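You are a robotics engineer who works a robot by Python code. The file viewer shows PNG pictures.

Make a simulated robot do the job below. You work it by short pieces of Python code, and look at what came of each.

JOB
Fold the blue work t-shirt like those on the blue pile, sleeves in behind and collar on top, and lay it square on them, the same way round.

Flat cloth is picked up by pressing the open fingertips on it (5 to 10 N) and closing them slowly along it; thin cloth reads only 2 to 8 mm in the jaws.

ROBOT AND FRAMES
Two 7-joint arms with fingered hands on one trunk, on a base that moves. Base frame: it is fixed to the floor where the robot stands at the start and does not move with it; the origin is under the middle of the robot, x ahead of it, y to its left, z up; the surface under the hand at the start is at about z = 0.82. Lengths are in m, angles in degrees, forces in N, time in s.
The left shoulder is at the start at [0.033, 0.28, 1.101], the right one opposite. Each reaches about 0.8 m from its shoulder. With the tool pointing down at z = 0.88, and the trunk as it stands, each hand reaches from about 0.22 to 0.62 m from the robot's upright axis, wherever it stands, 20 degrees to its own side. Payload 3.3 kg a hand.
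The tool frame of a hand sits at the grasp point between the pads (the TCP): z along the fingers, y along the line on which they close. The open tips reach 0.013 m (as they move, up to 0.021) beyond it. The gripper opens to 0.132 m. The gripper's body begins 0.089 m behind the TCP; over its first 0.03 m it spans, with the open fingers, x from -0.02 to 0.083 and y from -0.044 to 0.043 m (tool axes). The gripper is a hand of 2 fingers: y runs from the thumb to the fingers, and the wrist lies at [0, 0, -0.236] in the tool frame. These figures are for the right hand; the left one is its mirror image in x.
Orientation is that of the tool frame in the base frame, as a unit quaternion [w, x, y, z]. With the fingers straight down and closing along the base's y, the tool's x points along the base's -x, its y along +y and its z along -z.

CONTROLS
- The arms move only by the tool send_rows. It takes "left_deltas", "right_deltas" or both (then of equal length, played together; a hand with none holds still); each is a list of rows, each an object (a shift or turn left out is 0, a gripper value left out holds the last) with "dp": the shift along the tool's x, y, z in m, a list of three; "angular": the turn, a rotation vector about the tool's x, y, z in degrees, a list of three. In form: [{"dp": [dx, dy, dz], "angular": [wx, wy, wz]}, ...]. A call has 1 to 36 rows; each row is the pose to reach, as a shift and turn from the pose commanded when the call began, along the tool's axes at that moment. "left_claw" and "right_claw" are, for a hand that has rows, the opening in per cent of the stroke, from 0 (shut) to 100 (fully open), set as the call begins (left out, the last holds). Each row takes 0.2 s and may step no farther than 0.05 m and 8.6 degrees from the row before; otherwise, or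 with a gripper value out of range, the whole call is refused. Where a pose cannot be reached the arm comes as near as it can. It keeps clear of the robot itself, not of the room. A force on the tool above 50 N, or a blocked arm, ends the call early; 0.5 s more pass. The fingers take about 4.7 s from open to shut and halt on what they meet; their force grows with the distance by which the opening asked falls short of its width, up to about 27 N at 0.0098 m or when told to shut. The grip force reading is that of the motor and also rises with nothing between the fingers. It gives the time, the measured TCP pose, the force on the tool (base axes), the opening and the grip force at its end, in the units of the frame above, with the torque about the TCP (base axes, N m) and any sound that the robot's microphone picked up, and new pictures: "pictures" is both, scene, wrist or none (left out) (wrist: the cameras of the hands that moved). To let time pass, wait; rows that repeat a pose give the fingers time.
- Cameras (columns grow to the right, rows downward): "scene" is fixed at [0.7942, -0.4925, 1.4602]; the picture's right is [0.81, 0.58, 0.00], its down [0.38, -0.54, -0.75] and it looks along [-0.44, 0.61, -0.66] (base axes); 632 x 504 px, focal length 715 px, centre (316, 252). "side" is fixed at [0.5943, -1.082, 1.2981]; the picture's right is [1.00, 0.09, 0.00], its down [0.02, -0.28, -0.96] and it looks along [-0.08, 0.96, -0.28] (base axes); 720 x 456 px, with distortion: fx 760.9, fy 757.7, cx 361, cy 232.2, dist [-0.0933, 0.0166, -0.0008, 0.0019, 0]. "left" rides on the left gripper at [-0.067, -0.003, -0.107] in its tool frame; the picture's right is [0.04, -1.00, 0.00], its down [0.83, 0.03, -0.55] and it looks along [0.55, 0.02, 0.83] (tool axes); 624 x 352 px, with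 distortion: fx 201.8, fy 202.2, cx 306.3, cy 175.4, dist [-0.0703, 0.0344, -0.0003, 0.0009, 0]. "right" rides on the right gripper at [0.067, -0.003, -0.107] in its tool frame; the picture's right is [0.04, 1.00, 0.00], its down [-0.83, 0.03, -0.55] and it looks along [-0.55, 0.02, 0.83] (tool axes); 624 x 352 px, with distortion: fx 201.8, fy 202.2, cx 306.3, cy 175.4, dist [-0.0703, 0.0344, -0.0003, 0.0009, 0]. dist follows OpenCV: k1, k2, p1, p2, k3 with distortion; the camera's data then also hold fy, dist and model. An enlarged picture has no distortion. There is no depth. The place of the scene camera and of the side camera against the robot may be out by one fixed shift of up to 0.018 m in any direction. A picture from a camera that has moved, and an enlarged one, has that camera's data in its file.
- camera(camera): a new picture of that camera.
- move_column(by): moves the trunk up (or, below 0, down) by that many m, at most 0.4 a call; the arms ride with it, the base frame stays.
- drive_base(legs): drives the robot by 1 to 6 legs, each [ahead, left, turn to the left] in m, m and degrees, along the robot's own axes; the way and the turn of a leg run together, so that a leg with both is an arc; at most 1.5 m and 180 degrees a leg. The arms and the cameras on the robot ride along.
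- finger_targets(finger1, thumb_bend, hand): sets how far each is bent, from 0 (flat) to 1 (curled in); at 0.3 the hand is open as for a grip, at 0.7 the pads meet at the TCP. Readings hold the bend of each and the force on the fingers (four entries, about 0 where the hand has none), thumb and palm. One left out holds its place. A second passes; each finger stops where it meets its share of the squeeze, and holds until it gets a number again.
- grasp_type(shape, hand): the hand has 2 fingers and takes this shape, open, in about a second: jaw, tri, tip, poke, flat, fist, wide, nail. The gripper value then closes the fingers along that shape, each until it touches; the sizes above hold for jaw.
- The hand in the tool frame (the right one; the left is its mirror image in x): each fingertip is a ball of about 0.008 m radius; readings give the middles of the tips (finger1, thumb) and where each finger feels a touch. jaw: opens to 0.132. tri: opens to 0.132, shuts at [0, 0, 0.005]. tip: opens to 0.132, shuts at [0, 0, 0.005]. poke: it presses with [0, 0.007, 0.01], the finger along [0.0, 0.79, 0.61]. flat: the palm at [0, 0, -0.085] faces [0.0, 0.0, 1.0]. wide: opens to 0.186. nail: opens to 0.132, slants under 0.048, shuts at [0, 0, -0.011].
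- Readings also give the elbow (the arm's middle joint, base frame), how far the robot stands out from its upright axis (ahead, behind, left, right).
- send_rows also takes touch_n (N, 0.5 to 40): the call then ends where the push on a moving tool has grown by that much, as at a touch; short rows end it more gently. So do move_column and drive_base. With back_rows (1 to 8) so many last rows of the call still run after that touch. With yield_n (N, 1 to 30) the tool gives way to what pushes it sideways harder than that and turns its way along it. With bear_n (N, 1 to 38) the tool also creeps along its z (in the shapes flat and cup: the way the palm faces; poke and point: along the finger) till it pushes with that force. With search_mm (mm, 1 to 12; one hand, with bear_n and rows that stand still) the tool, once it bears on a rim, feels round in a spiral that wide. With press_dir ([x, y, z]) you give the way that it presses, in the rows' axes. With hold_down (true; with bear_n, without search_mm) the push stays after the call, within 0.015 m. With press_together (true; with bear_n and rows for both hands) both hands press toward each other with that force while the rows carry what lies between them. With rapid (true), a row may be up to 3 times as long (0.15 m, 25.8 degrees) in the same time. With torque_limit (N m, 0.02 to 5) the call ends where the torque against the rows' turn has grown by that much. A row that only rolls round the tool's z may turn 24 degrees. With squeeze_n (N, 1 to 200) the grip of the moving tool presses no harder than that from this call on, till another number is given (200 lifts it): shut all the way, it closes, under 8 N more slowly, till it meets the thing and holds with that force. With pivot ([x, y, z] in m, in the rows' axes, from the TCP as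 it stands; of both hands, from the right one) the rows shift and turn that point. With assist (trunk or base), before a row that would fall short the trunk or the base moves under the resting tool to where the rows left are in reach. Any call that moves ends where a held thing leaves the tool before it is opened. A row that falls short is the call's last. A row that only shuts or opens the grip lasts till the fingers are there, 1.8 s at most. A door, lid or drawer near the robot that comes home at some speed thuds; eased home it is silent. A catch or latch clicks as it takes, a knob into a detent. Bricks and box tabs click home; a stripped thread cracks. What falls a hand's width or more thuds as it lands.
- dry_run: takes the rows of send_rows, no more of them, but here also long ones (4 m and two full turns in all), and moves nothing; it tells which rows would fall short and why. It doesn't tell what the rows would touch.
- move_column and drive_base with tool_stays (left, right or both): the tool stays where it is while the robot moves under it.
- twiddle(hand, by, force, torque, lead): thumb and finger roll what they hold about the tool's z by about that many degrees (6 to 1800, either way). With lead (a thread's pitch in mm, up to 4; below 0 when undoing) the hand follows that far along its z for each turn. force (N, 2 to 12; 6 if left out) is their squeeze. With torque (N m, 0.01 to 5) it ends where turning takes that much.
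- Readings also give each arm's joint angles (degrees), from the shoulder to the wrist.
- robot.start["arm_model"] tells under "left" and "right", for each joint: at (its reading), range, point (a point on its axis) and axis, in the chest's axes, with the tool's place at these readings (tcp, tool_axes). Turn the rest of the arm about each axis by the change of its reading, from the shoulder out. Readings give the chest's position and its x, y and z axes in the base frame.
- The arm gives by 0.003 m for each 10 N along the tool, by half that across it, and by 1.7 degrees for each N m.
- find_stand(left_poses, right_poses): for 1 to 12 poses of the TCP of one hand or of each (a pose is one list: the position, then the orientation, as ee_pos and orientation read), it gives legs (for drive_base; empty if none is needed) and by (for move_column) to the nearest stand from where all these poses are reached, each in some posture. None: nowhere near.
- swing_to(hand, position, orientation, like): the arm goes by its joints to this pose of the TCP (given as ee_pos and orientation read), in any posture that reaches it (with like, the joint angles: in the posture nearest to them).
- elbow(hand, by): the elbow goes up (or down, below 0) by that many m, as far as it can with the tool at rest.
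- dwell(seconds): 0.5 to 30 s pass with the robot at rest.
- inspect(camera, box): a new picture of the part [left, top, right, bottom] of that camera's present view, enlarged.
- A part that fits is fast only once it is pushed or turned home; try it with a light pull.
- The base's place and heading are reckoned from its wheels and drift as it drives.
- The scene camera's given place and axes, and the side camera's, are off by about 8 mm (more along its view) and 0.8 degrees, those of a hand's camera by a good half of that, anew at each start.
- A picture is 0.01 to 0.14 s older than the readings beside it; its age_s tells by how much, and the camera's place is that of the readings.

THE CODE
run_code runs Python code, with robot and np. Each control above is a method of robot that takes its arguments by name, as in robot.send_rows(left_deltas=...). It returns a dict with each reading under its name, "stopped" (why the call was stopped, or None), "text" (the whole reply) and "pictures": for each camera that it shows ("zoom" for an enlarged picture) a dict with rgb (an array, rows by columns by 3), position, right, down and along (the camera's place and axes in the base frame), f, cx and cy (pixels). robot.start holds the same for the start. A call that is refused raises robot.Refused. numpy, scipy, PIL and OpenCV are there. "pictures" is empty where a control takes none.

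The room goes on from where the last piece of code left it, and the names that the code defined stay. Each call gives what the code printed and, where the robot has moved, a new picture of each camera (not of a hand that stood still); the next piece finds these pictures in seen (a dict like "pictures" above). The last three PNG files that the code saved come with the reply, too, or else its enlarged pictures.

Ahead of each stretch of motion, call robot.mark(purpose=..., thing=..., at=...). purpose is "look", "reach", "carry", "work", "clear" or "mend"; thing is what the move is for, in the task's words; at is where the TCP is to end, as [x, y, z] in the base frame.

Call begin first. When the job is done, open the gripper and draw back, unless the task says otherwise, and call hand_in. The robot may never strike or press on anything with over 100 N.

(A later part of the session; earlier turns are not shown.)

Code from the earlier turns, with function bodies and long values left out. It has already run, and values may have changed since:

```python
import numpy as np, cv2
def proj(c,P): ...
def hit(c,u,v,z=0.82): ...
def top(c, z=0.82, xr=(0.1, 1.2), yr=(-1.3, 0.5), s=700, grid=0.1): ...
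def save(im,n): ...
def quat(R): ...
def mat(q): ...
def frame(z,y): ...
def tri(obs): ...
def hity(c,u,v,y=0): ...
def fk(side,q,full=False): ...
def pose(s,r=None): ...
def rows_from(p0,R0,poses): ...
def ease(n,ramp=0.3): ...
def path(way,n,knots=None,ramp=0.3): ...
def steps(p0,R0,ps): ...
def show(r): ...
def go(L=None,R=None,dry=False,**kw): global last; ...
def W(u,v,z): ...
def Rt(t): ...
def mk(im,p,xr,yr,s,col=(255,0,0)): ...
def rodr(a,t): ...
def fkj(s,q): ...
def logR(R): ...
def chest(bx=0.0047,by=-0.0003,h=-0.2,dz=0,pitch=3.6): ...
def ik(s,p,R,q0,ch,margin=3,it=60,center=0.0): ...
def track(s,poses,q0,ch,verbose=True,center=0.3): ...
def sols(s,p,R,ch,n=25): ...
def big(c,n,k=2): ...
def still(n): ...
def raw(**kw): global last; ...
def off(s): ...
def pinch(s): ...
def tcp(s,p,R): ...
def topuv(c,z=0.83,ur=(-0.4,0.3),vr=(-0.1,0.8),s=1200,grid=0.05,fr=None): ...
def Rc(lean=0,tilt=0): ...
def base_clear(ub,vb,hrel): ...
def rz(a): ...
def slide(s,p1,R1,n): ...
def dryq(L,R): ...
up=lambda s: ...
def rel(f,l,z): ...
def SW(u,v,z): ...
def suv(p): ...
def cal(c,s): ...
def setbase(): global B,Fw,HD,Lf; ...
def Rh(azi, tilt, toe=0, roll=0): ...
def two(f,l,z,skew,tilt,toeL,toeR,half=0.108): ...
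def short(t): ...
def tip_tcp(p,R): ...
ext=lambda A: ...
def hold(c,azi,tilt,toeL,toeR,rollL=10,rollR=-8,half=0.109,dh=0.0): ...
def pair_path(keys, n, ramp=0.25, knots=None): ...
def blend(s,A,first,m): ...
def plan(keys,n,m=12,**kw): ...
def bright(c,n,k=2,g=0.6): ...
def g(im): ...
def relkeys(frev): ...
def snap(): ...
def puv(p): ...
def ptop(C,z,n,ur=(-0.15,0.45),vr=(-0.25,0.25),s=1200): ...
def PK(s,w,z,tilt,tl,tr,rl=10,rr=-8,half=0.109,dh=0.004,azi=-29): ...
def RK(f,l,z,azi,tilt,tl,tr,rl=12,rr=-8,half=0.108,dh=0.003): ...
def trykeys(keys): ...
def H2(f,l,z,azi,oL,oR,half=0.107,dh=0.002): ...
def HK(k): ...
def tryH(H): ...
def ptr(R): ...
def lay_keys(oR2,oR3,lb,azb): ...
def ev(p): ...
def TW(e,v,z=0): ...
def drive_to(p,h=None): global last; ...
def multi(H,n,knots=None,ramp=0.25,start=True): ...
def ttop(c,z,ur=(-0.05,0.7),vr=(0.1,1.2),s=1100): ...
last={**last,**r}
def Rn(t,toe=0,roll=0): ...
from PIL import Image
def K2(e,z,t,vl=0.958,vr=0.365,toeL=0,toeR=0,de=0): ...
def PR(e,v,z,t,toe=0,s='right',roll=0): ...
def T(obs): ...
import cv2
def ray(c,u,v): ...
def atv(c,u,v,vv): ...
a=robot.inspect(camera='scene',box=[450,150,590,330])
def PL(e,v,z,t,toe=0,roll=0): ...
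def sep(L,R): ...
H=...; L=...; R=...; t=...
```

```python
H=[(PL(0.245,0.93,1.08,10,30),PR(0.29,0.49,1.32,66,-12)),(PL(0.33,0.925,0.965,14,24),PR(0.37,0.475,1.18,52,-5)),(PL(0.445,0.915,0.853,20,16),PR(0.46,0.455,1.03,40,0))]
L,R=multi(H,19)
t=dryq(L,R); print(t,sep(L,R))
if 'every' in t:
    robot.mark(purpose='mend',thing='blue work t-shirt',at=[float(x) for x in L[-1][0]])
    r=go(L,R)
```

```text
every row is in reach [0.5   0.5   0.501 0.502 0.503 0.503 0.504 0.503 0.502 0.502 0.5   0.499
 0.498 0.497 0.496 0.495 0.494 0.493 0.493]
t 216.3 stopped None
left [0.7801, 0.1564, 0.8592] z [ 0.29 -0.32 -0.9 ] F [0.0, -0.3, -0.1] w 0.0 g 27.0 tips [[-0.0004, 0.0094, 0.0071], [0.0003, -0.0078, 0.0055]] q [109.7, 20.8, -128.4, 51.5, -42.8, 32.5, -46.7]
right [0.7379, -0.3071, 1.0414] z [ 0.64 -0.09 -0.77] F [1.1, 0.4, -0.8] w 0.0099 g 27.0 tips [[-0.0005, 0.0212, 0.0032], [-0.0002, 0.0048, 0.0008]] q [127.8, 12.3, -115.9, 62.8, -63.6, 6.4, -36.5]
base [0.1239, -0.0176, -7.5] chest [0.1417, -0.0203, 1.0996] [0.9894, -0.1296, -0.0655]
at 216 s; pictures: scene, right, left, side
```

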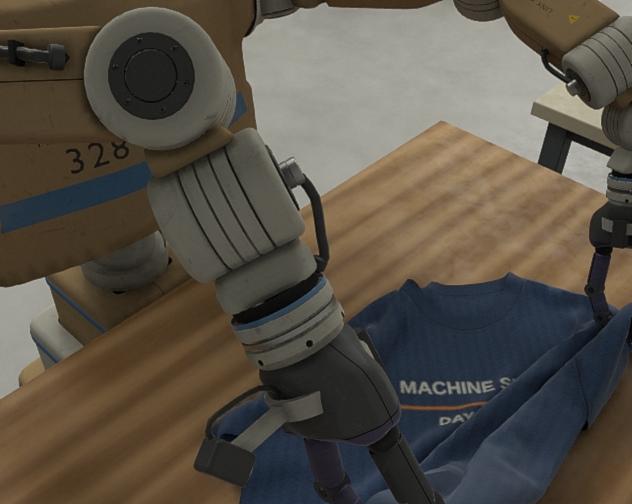

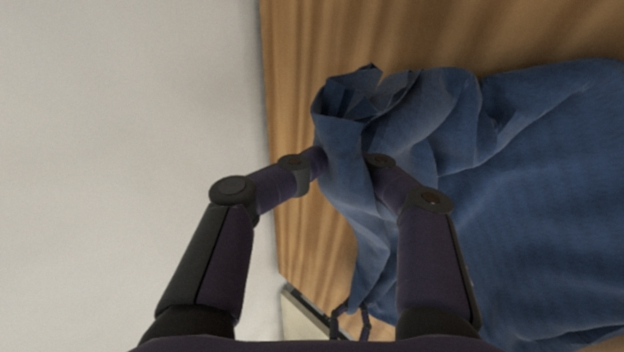

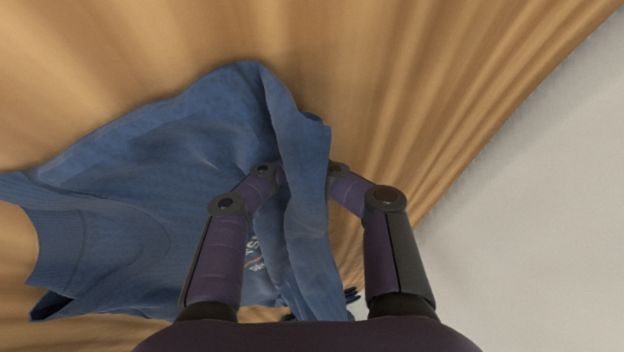

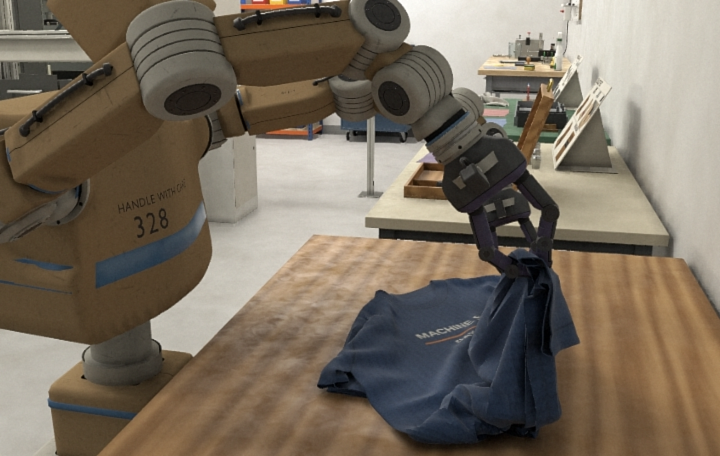

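```python
C=snap(); sc=robot.camera(camera='scene')['pictures']['scene']
def tv(c,z,er,vr,s=2500,name='t.png',g=0.6,marks=()):
    # top view, e up, v' to the left
    W=int((vr[1]-vr[0])*s); Hh=int((er[1]-er[0])*s)
    vv=vr[1]-(np.arange(W)+.5)/s; ee=er[1]-(np.arange(Hh)+.5)/s
    V,E=np.meshgrid(vv,ee)
    o=TW(0,0,z); de=TW(1,0,z)-o; dv=TW(0,1,z)-o
    P=o+E[...,None]*de+V[...,None]*dv-np.array(c['position'])
    X=P@np.array(c['right']);Y=P@np.array(c['down']);Z=P@np.array(c['along'])
    ok=Z>0.01; Z=np.where(ok,Z,1); x=X/Z;y=Y/Z
    if c.get('dist') is not None:
        k1,k2,p1,p2,k3=c['dist']; r2=x*x+y*y; ok&=r2<4.5; q=1+k1*r2+k2*r2*r2+k3*r2**3
        x,y=x*q+2*p1*x*y+p2*(r2+2*x*x),y*q+p1*(r2+2*y*y)+2*p2*x*y
    u=(c['f']*x+c['cx']).astype('f4'); w=((c.get('fy') or c['f'])*y+c['cy']).astype('f4'); u[~ok]=-10
    im=cv2.remap(np.ascontiguousarray(c['rgb']),u,w,cv2.INTER_CUBIC)
    im=(255*(im/255.)**g).astype('u1')
    for e in np.arange(np.ceil(er[0]/.05)*.05,er[1],.05):
        y0=int((er[1]-e)*s); cv2.line(im,(0,y0),(W,y0),(255,255,0),1); cv2.putText(im,'%.2f'%e,(2,y0-3),0,0.5,(255,255,0),1)
    for v in np.arange(np.ceil(vr[0]/.05)*.05,vr[1],.05):
        x0=int((vr[1]-v)*s); cv2.line(im,(x0,0),(x0,Hh),(255,255,0),1); cv2.putText(im,'%.2f'%v,(x0+2,14),0,0.5,(255,255,0),1)
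    for (e,v) in marks: cv2.circle(im,(int((vr[1]-v)*s),int((er[1]-e)*s)),6,(255,0,0),2)
    Image.fromarray(im).save(name); return im
tv(C['left'],0.826,(0.1,0.52),(0.68,1.08),name='t0.png'); tv(sc,0.826,(0.1,0.52),(0.68,1.08),name='t1.png')
a=robot.inspect(camera='scene',box=[380,240,632,440]); bright(a['pictures']['zoom'],'z1.png',k=2,g=0.6)
```

```text
at 216 s; pictures: t0.png, t1.png, z1.png
```

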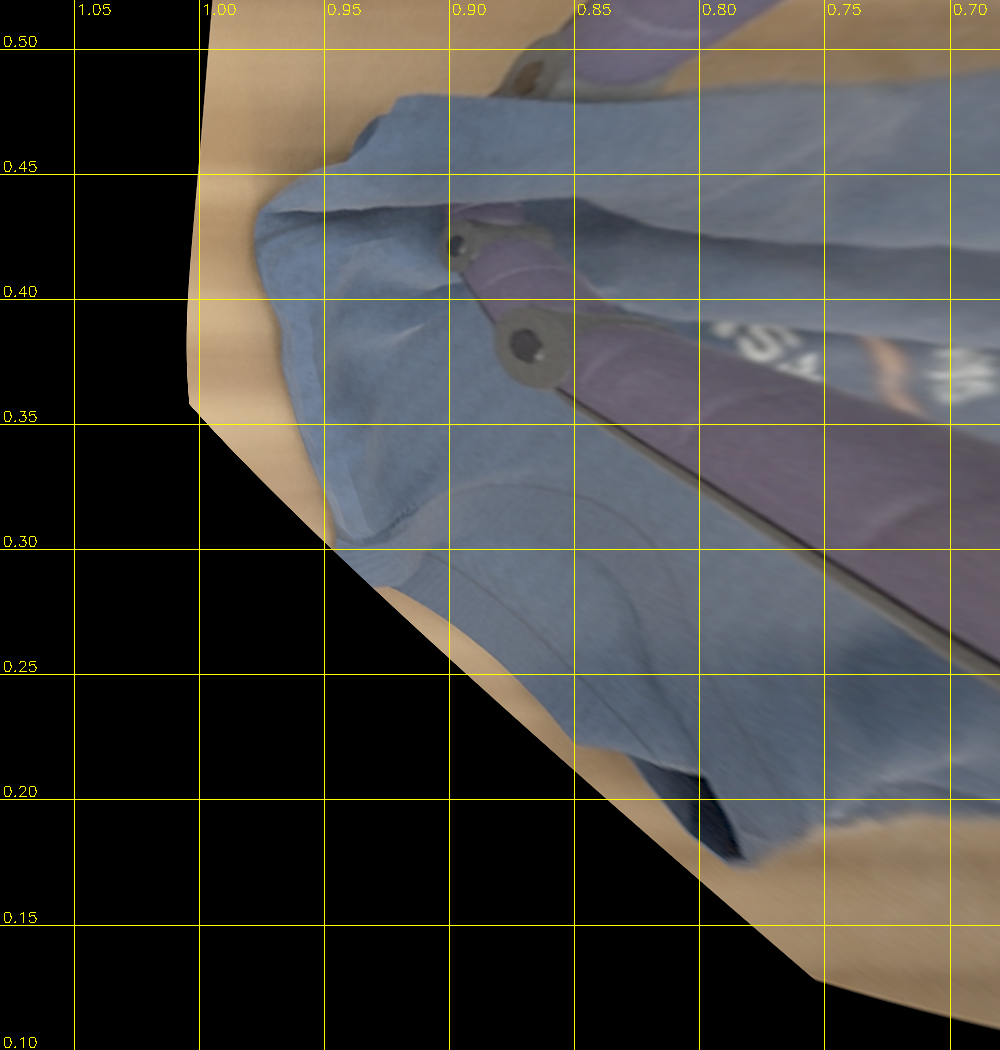

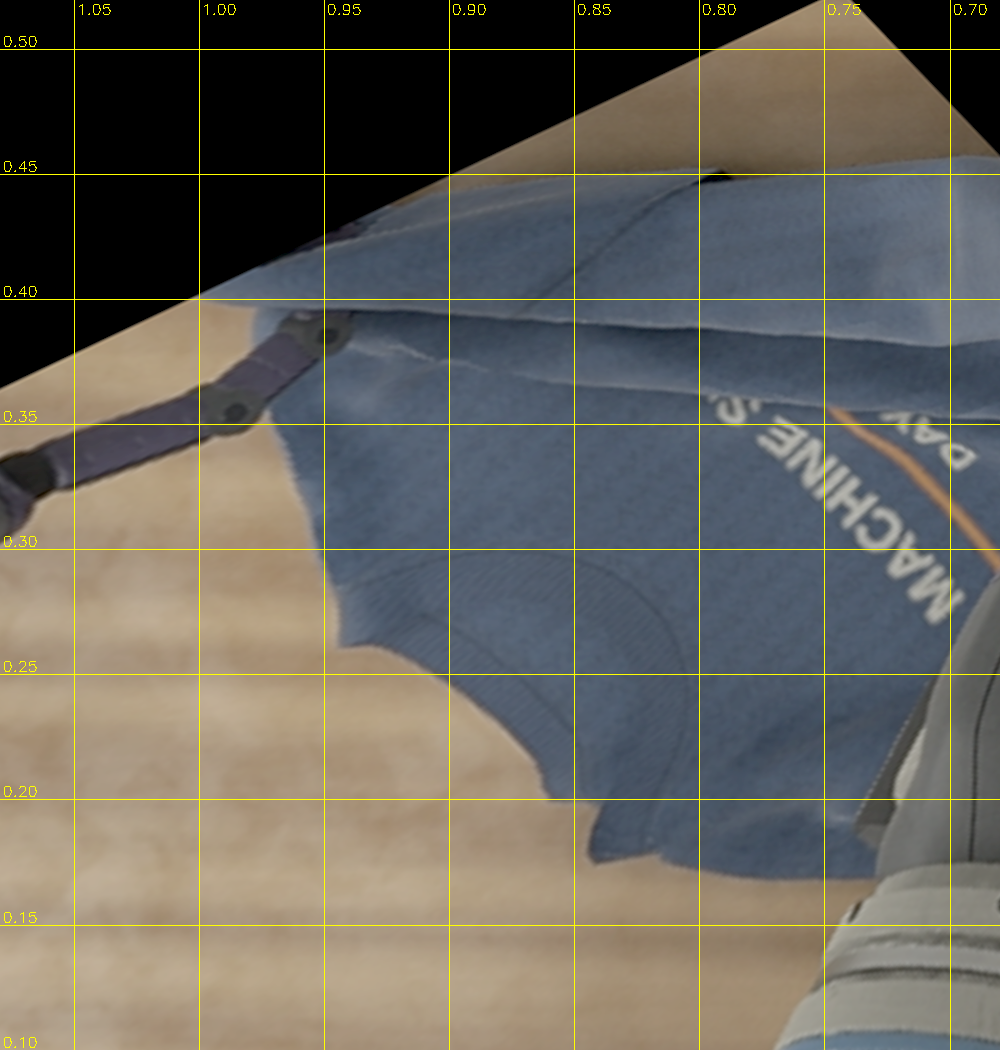

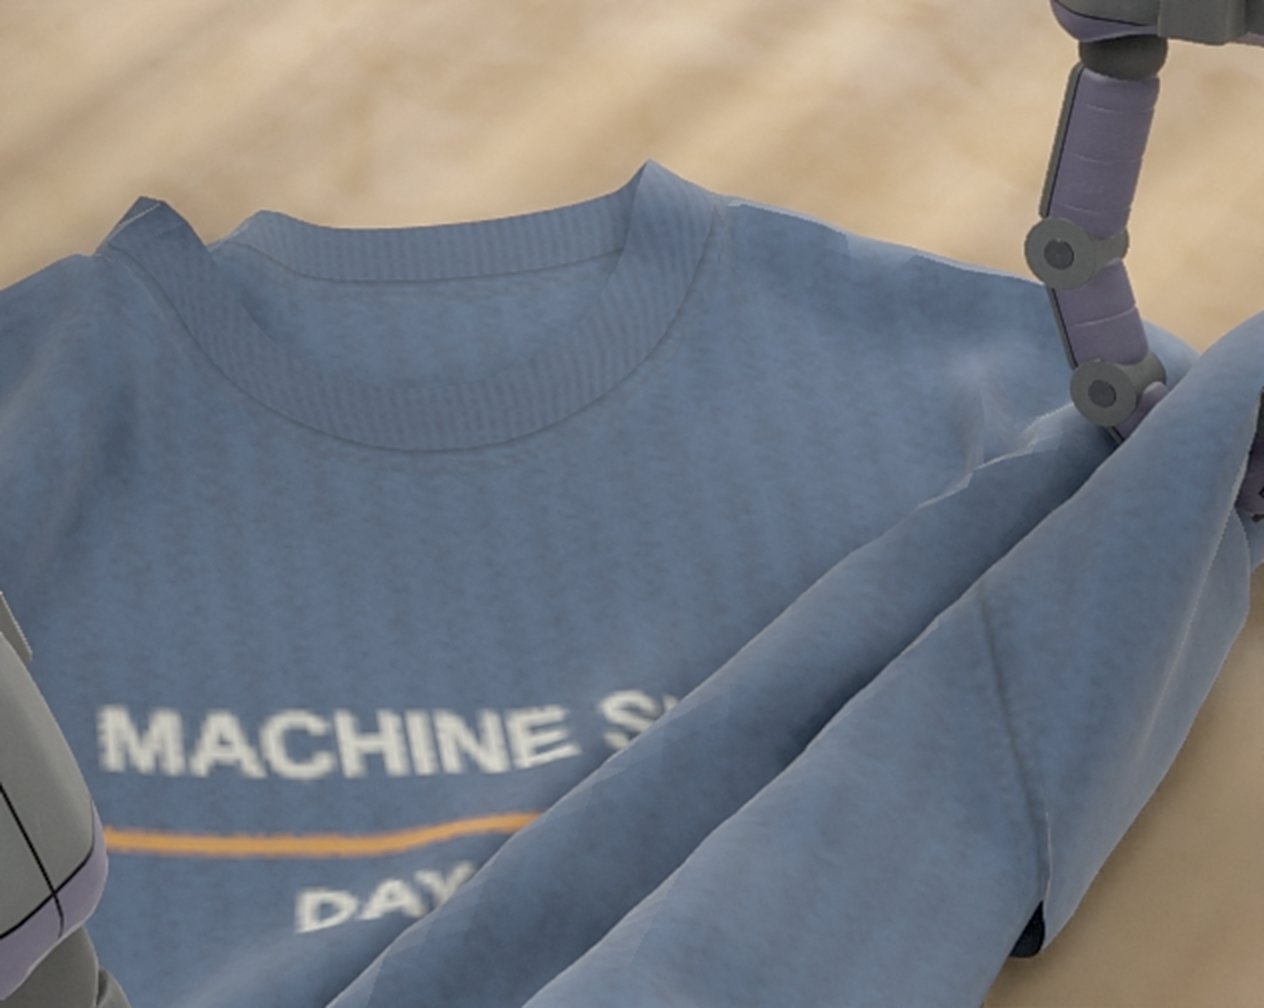

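```python
RB=rz(42)@Rn(0,15)
pB=TW(0.386,0.927,0.831)
p0,R0=pose('left')
way=[(p0,R0),(TW(0.447,0.917,0.861),R0),(TW(0.455,0.918,0.864),R0),(TW(0.455,0.925,0.915),rz(10)@Rn(16,16)),(pB+np.array([0,0,0.085])-RB[:,2]*0.02,RB)]
L=[(p0,R0)]*3+path([(p0,R0),(TW(0.456,0.918,0.864),R0)],5)+path([(TW(0.456,0.918,0.864),R0),(TW(0.45,0.925,0.925),rz(12)@Rn(15,16)),(pB+np.array([0,0,0.075])-RB[:,2]*0.02,RB)],11)
print(len(L),dryq(L,None))
print(dryq(L+path([L[-1],tip_tcp(pB,RB) if isinstance(tip_tcp(pB,RB),tuple) else (tip_tcp(pB,RB),RB)],5),None))
print(tip_tcp(pB,RB))
```

```text
19 every row is in reach
every row is in reach
(array([0.72212522, 0.17437811, 0.83582963]), array([[ 0.53874041, -0.83001229,  0.14435506],
       [-0.8017303 , -0.55774511, -0.21482299],
       [ 0.25881905,  0.        , -0.96592583]]))
at 216 s; pictures: scene, side
```

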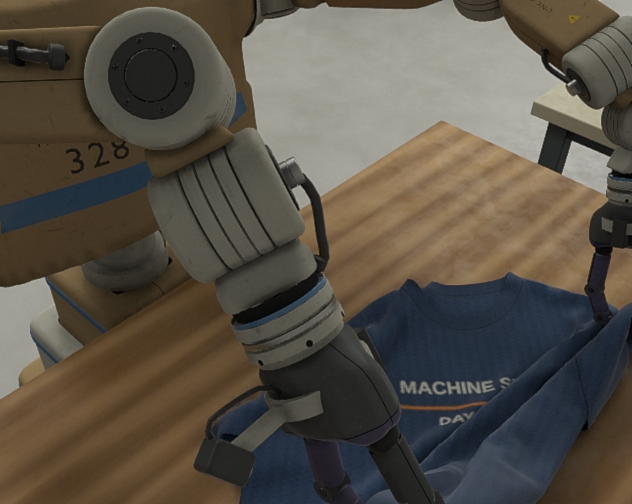

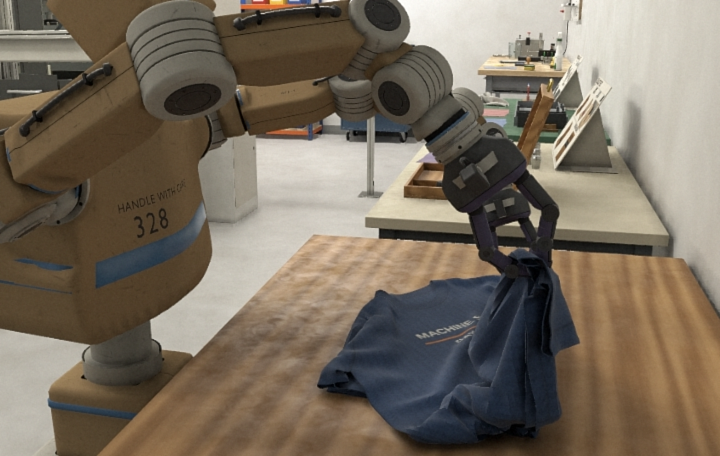

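```python
pa=TW(0.468,0.920,0.862)
L=path([(p0,R0),(pa,R0)],8)+path([(pa,R0),(TW(0.455,0.928,0.925),rz(12)@Rn(16,16)),(pB+np.array([0,0,0.075])-RB[:,2]*0.02,RB)],11)
t=dryq(L,None); print(t)
if 'every' in t:
    robot.mark(purpose='mend',thing='blue work t-shirt',at=[float(x) for x in L[-1][0]])
    r=go(L,None,left_claw=38)
    C=snap(); tv(C['left'],0.826,(0.15,0.55),(0.72,1.08),name='t0.png',marks=[(0.386,0.927)])
```

```text
every row is in reach
t 221.4 stopped None
left [0.7193, 0.1781, 0.9251] z [ 0.14 -0.21 -0.97] F [0.3, -0.3, -0.2] w 0.0501 g 0.0 tips [[-0.0003, 0.0325, 0.0049], [-0.0002, -0.0337, 0.0052]] q [116.9, 19.6, -117.3, 49.1, -74.5, 33.7, -15.7]
right [0.7378, -0.307, 1.0414] z [ 0.64 -0.09 -0.77] F [1.4, 0.6, -0.8] w 0.0099 g 27.0 tips [[-0.0005, 0.0212, 0.0032], [-0.0002, 0.0048, 0.0008]] q [127.8, 12.3, -115.9, 62.8, -63.6, 6.4, -36.5]
base [0.1239, -0.0176, -7.5] chest [0.1415, -0.0202, 1.0996] [0.9894, -0.1296, -0.0653]
at 221 s; pictures: scene, left, side, t0.png
```

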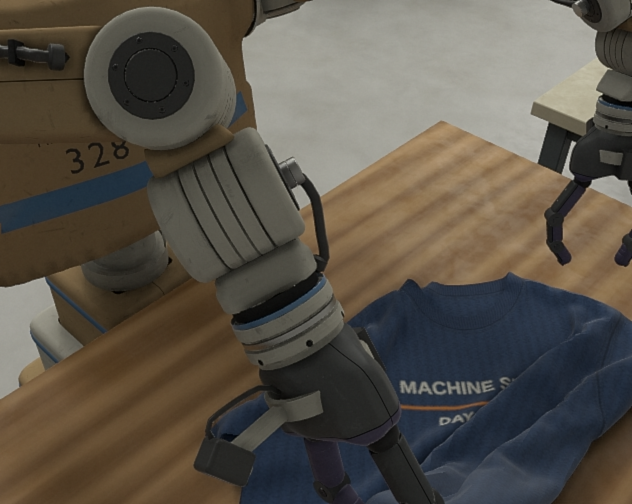

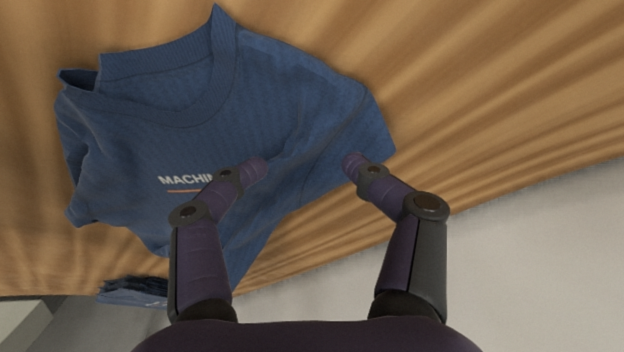

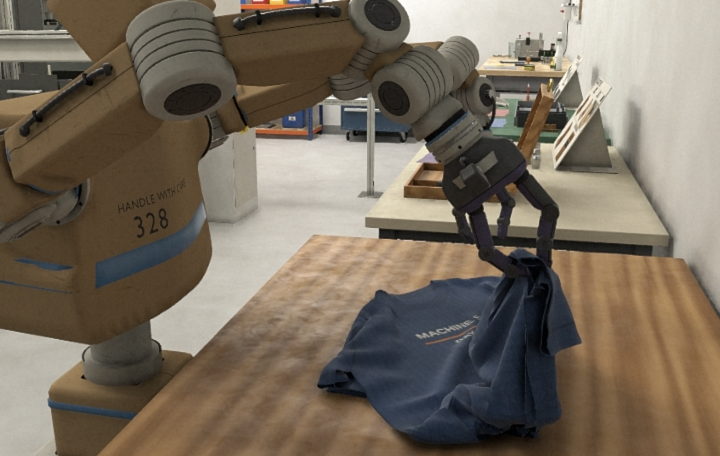

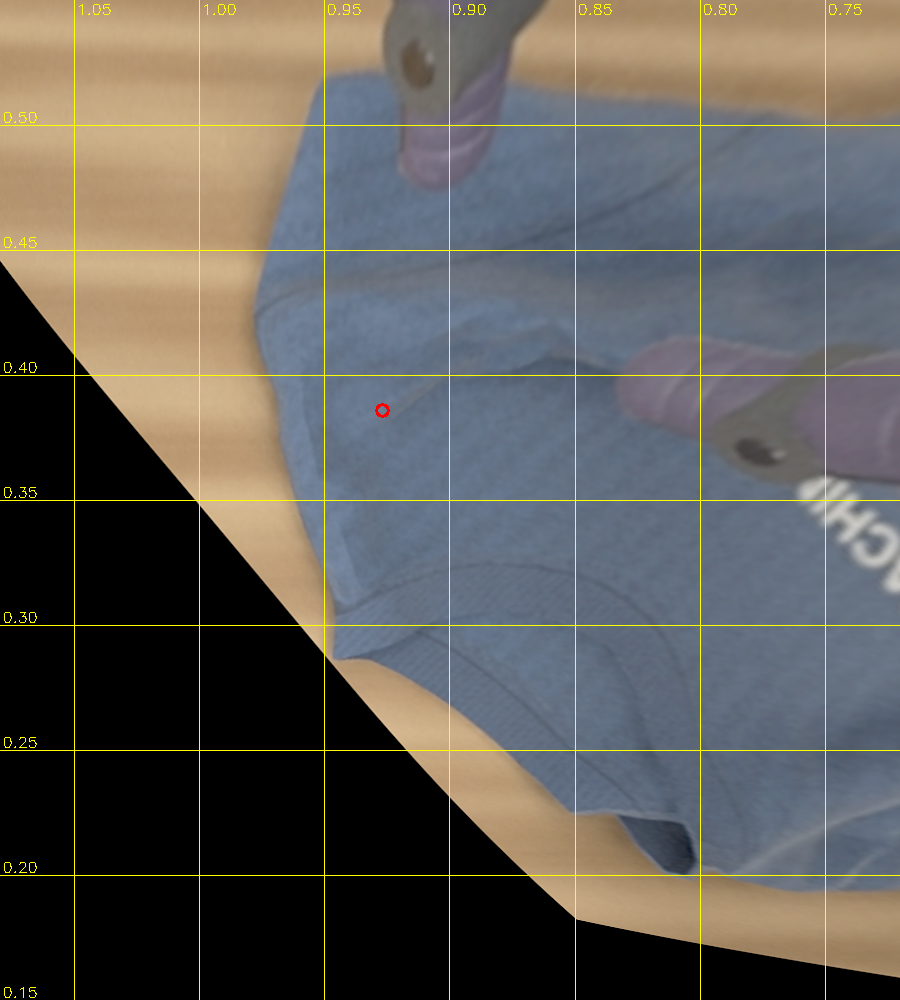

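```python
pB=TW(0.387,0.926,0.833)
tg=tip_tcp(pB,RB)
L=path([pose('left'),tg],6)
robot.mark(purpose='mend',thing='blue work t-shirt',at=[float(x) for x in tg[0]])
r=go(L,None)
r=raw(left_deltas=still(6),bear_n=8,press_dir=[float(x) for x in RB.T@np.array([0,0,-1.])])
print(last['left_force'],last['left_finger forces'],ev(pinch('left')))
```

```text
t 223.7 stopped None
left [0.7242, 0.1736, 0.8382] z [ 0.14 -0.22 -0.97] F [0.1, 0.0, -0.3] w 0.0501 g 0.0 tips [[-0.0003, 0.0325, 0.0049], [-0.0002, -0.0337, 0.0052]] q [106.2, 22.5, -113.8, 52.9, -65.9, 24.8, -13.2]
right [0.7379, -0.3071, 1.0413] z [ 0.64 -0.09 -0.77] F [1.6, 0.8, -0.5] w 0.0099 g 27.1 tips [[-0.0005, 0.0212, 0.0032], [-0.0002, 0.0048, 0.0008]] q [127.8, 12.3, -115.9, 62.8, -63.6, 6.4, -36.5]
base [0.1239, -0.0176, -7.5] chest [0.1416, -0.0203, 1.0996] [0.9894, -0.1296, -0.0655]
t 225.2 stopped None
left [0.7237, 0.1728, 0.8351] z [ 0.14 -0.22 -0.96] F [-0.5, 1.7, 9.7] w 0.0504 g 0.1 tips [[-0.0003, 0.0316, 0.0051], [-0.0002, -0.0337, 0.0052]] q [105.6, 22.4, -113.9, 52.4, -65.5, 25.1, -13.4]
right [0.7376, -0.3072, 1.0412] z [ 0.64 -0.09 -0.77] F [1.5, 0.5, -0.6] w 0.0099 g 26.9 tips [[-0.0005, 0.0212, 0.0032], [-0.0002, 0.0048, 0.0008]] q [127.7, 12.2, -116.0, 62.5, -63.5, 6.5, -36.6]
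base [0.1239, -0.0176, -7.5] chest [0.1406, -0.0204, 1.0997] [0.9895, -0.1295, -0.0645]
[-0.5, 1.7, 9.7] [0.0, 0.0, 0.0, 0.1, 0.1, 0.0] [0.3884 0.9265 0.8301]
at 225 s; pictures: scene, left, side
```

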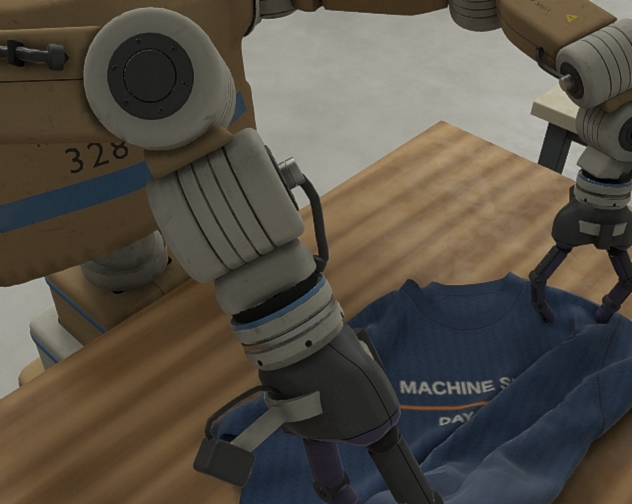

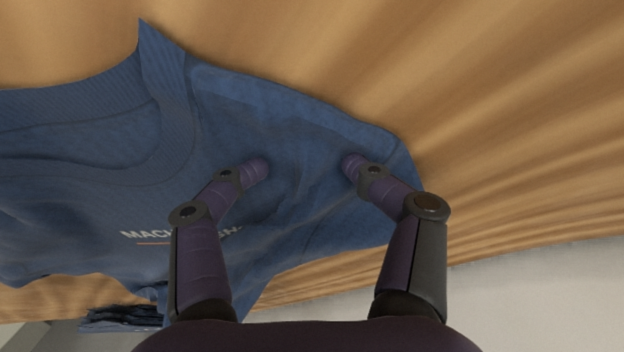

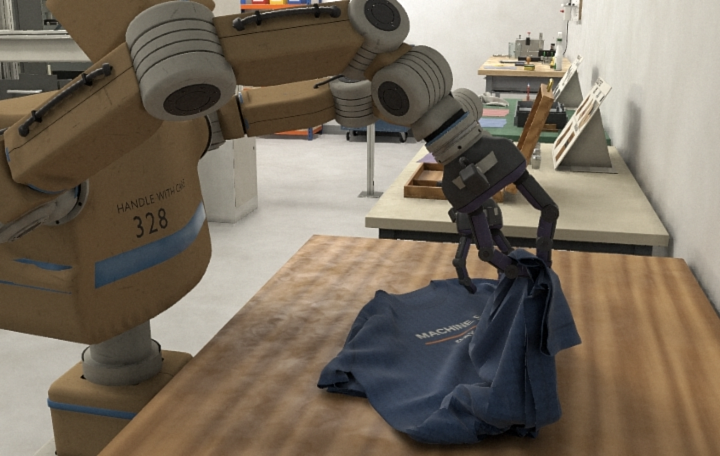

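```python
r=raw(left_deltas=still(11),bear_n=8,left_claw=0,press_dir=[float(x) for x in RB.T@np.array([0,0,-1.])])
print(ev(pinch('left')),np.linalg.norm(pinch('left')-pinch('right')))
a=robot.inspect(camera='left',box=[130,10,430,260]); bright(a['pictures']['zoom'],'z0.png',k=2,g=0.6)
```

```text
t 230.1 stopped None
left [0.724, 0.1725, 0.833] z [ 0.14 -0.22 -0.96] F [-1.4, 0.1, 7.7] w 0.0117 g 27.2 tips [[0.0007, 0.0207, 0.0023], [-0.0001, 0.0035, 0.0016]] q [105.3, 22.3, -113.9, 52.1, -65.4, 25.0, -13.4]
right [0.7375, -0.3073, 1.0413] z [ 0.64 -0.09 -0.77] F [1.7, 1.0, -1.0] w 0.0099 g 26.4 tips [[-0.0005, 0.0212, 0.0032], [-0.0002, 0.0048, 0.0008]] q [127.7, 12.2, -116.0, 62.4, -63.5, 6.5, -36.6]
base [0.1239, -0.0176, -7.5] chest [0.1405, -0.0205, 1.0996] [0.9895, -0.1295, -0.0645]
[0.3788 0.9177 0.8313] 0.5118950083846914
at 230 s; pictures: scene, left, side, z0.png
```

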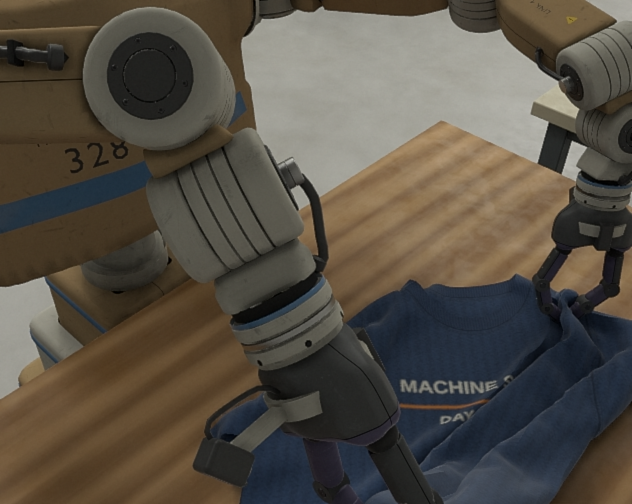

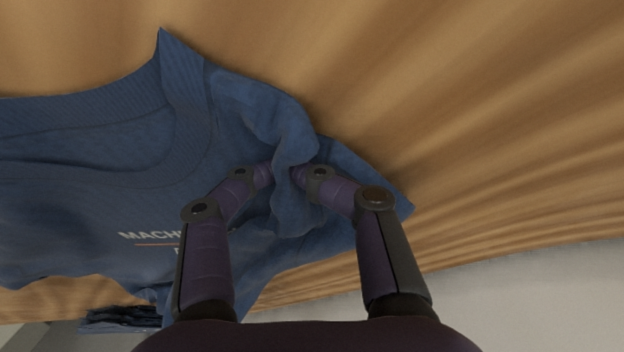

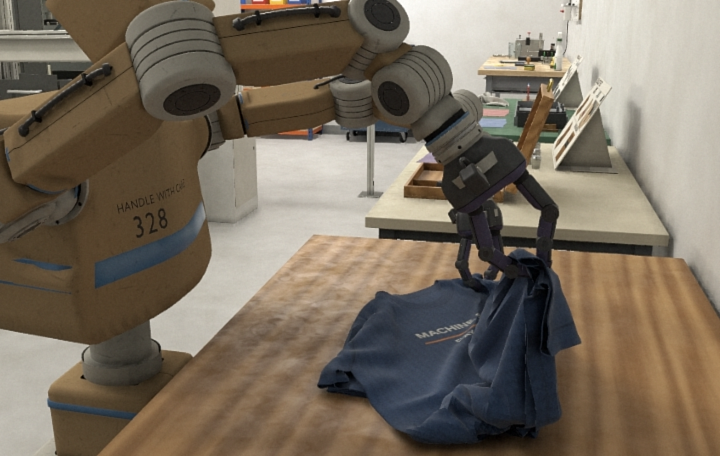

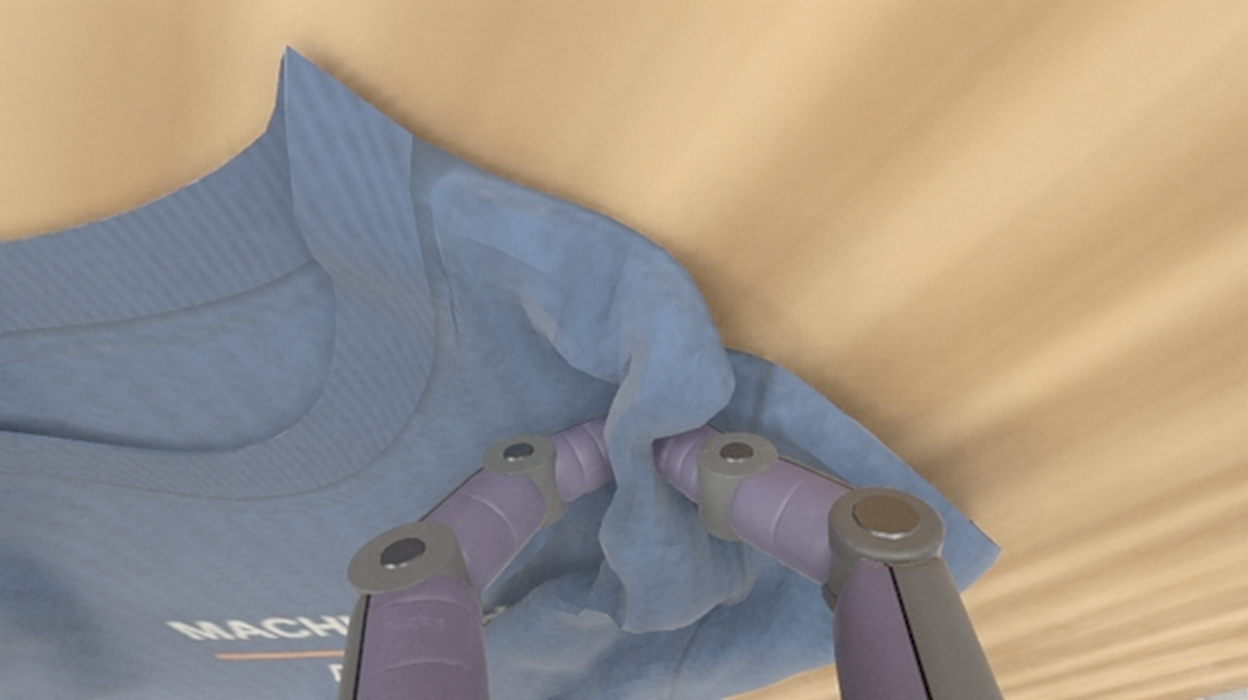

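```python
def PLr(e,v,z,t,toe,a): return tcp('left',TW(e,v,z),rz(a)@Rn(t,toe))
H=[(PLr(0.385,0.928,0.94,8,12,26),PR(0.455,0.43,1.08,43)),(PLr(0.41,0.942,1.11,36,4,6),PR(0.45,0.398,1.18,53)),(PLr(0.46,0.95,1.27,65,0,0),PR(0.47,0.387,1.285,68)),(PL(0.52,0.95,1.365,82),PR(0.52,0.384,1.365,82))]
L,R=multi(H,24)
t=dryq(L,R); print(t,sep(L,R))
if 'every' in t:
    robot.mark(purpose='mend',thing='blue work t-shirt',at=[float(x) for x in L[-1][0]])
    r=go(L,R)
```

```text
every row is in reach [0.512 0.513 0.514 0.515 0.517 0.521 0.525 0.53  0.535 0.541 0.546 0.55
 0.552 0.554 0.556 0.559 0.561 0.564 0.566 0.566 0.566 0.566 0.566 0.566]
t 236.0 stopped None
left [0.8562, 0.1739, 1.374] z [ 0.98 -0.14 -0.14] F [-0.5, -0.6, -0.9] w 0.0094 g 26.8 tips [[-0.0001, 0.0202, 0.0029], [0.0006, 0.0026, 0.0022]] q [143.2, 15.6, -119.2, 41.8, -41.2, 3.7, -54.0]
right [0.7784, -0.3853, 1.3769] z [ 0.98 -0.15 -0.14] F [2.3, 0.4, -2.3] w 0.0097 g 26.9 tips [[-0.0005, 0.0212, 0.0032], [-0.0002, 0.0049, 0.0024]] q [142.6, 14.1, -114.4, 40.2, -45.7, 0.2, -56.1]
base [0.1239, -0.0176, -7.5] chest [0.1411, -0.0207, 1.099] [0.9894, -0.1295, -0.0652]
at 236 s; pictures: scene, right, left, side
```

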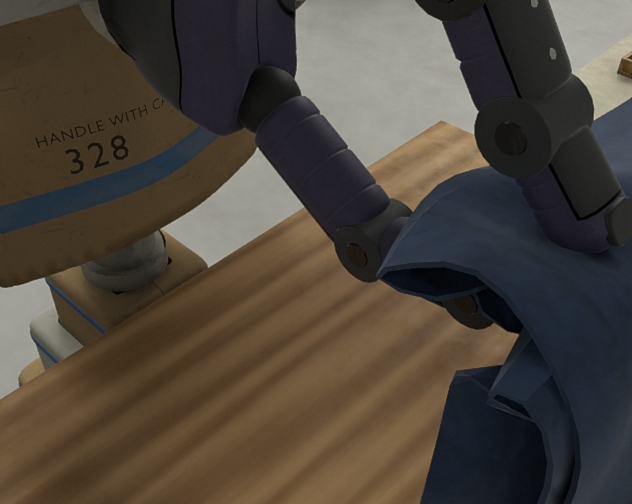

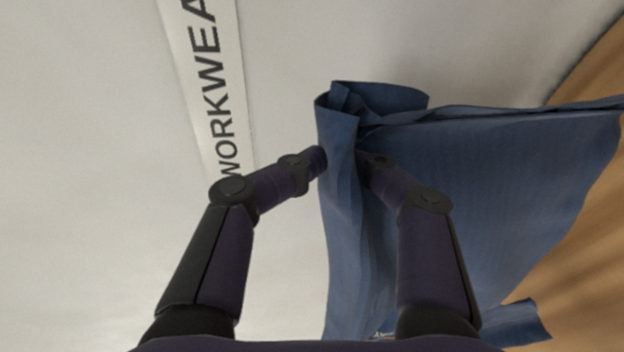

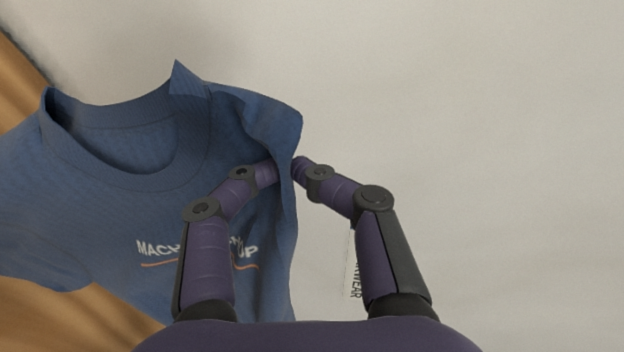

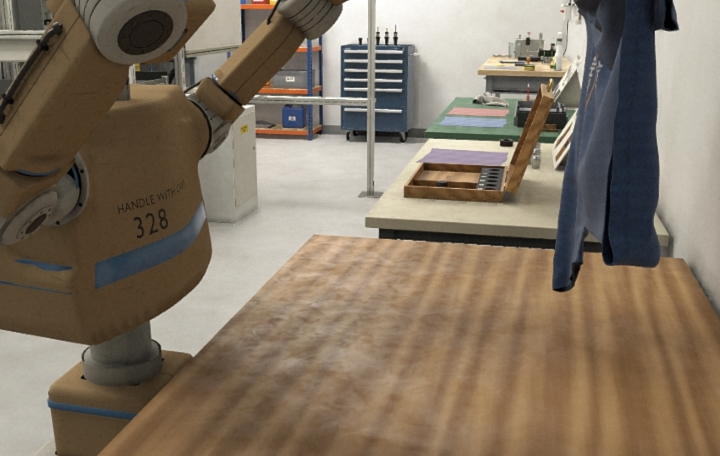

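```python
C=snap(); sd=robot.camera(camera='side')['pictures']['side']
bright(C['left'],'l.png',k=2,g=0.6); bright(C['right'],'r.png',k=2,g=0.6)
a=robot.inspect(camera='side',box=[480,0,720,320]); z2=a['pictures']['zoom']; bright(z2,'z2.png',k=2,g=0.55)
```

```text
at 237 s; pictures: l.png, r.png, z2.png
```

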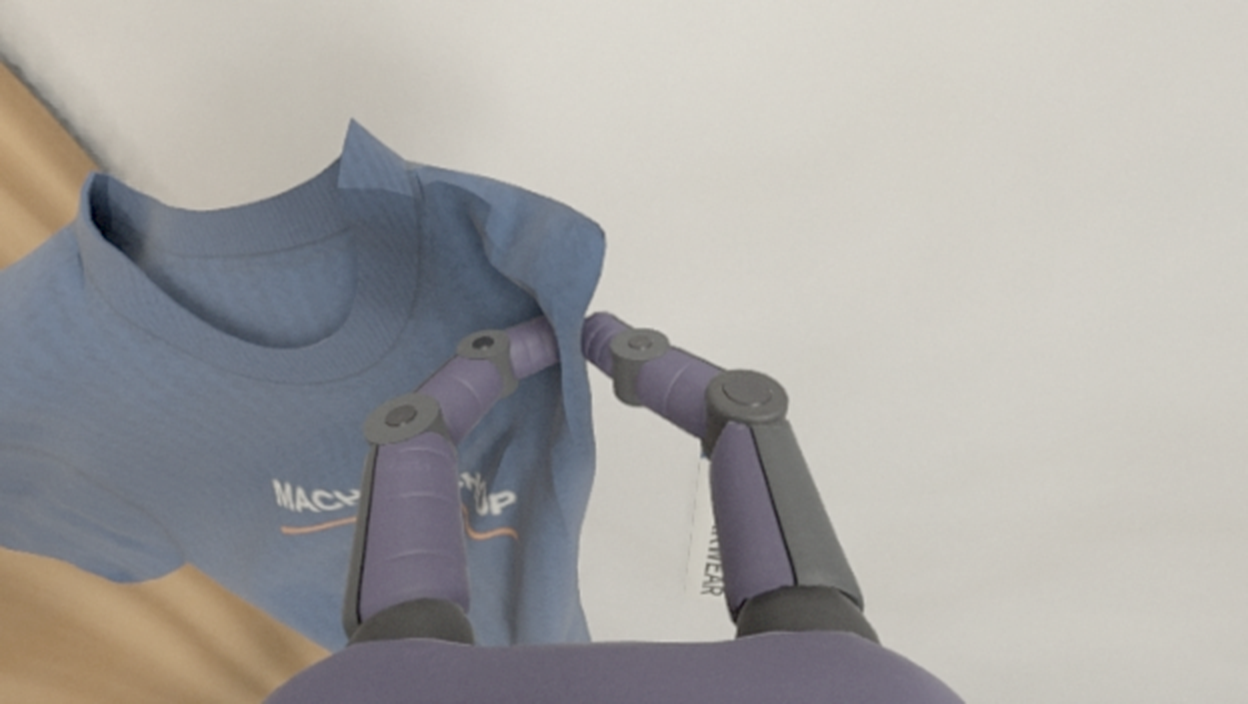

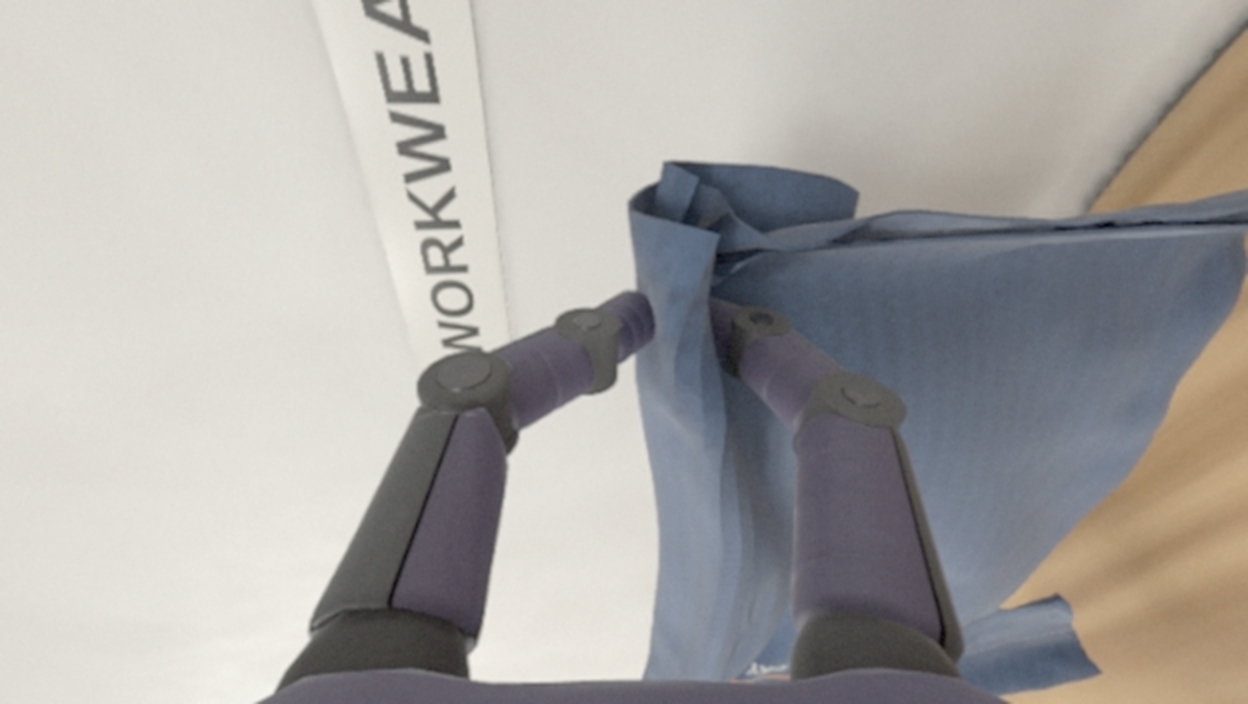

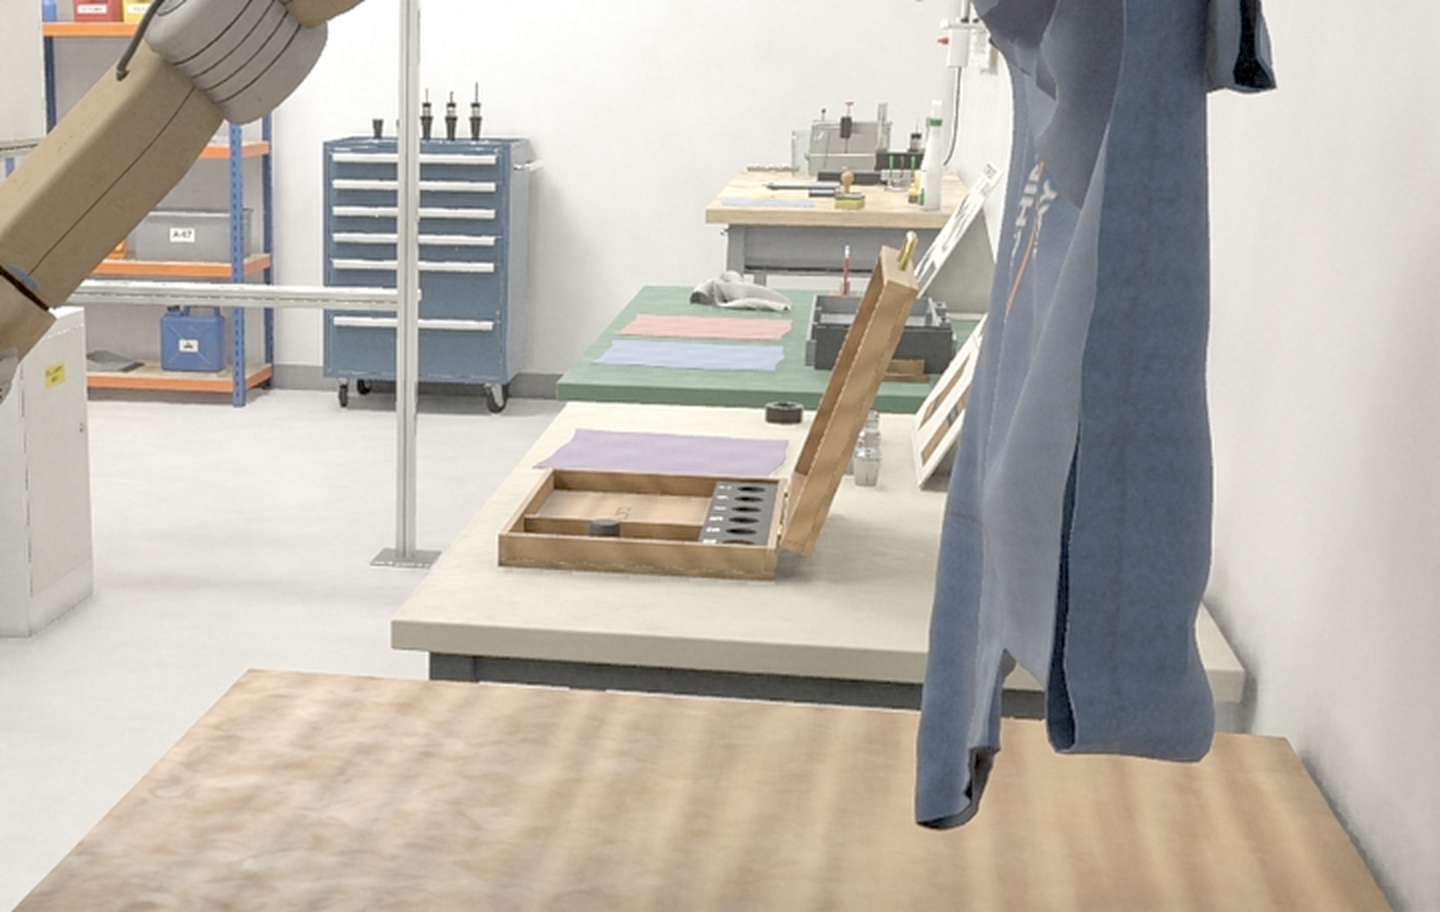

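```python
H=[(PL(0.575,0.958,1.335,82),PR(0.575,0.373,1.322,82))]
L,R=multi(H,7)
t=dryq(L,R); print(t,sep(L,R))
if 'every' in t:
    robot.mark(purpose='work',thing='blue work t-shirt',at=[float(x) for x in L[-1][0]])
    r=go(L,R)
    a=robot.inspect(camera='side',box=[480,0,720,340]); z2=a['pictures']['zoom']; bright(z2,'z2.png',k=2,g=0.55)
```

```text
left hand would fall short: row 6, 7 (row 6: joint 3 at its end (1 is at the shoulder); short by 0.008 m and 0.0 degrees; the last pose is in reach with the trunk moved b [0.565 0.569 0.573 0.577 0.58  0.584 0.585]
at 237 s; pictures: scene, side
```

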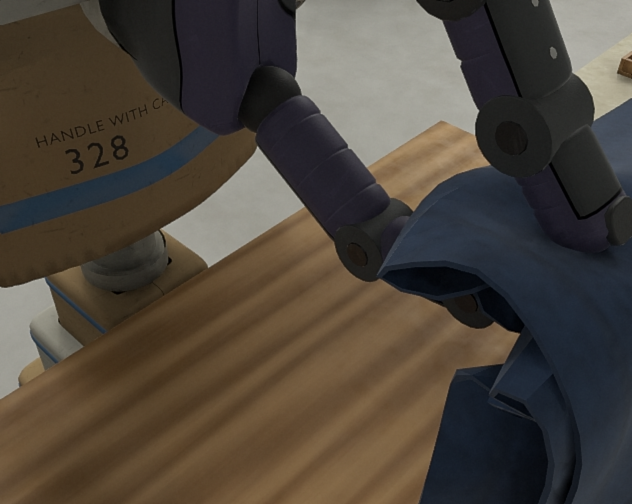

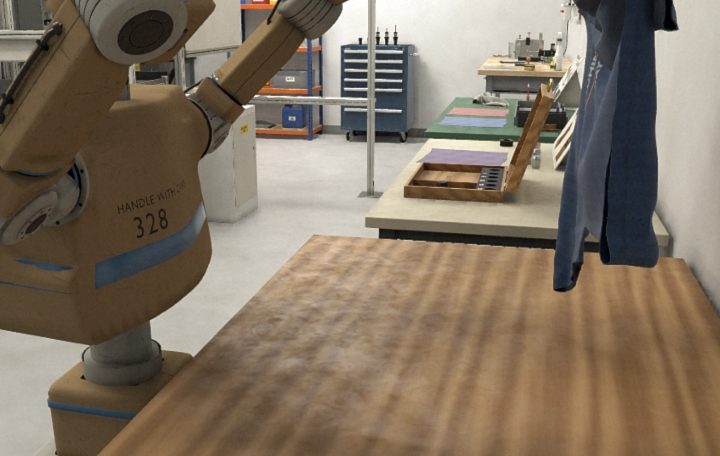

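```python
print('sleeve tip',T([(z2,930/2,826/2),(C['right'],1099/2,673/2)]))
print('sleeve lower corner',T([(z2,990/2,748/2),(C['right'],1062/2,597/2)]))
for (e,z_,t_) in [(0.56,1.335,82),(0.565,1.33,88),(0.555,1.335,85)]:
    H=[(PL(e,0.958,z_,t_),PR(e,0.374,z_-0.012,t_))]
    L,R=multi(H,6)
    print(e,z_,t_,dryq(L,R))
```

```text
sleeve tip (array([0.493, 0.782, 0.889]), array([0.007, 0.007]))
sleeve lower corner (array([0.515, 0.675, 0.972]), array([0.01, 0.01]))
0.56 1.335 82 every row is in reach
0.565 1.33 88 every row is in reach
0.555 1.335 85 every row is in reach
at 237 s; pictures: scene, side
```

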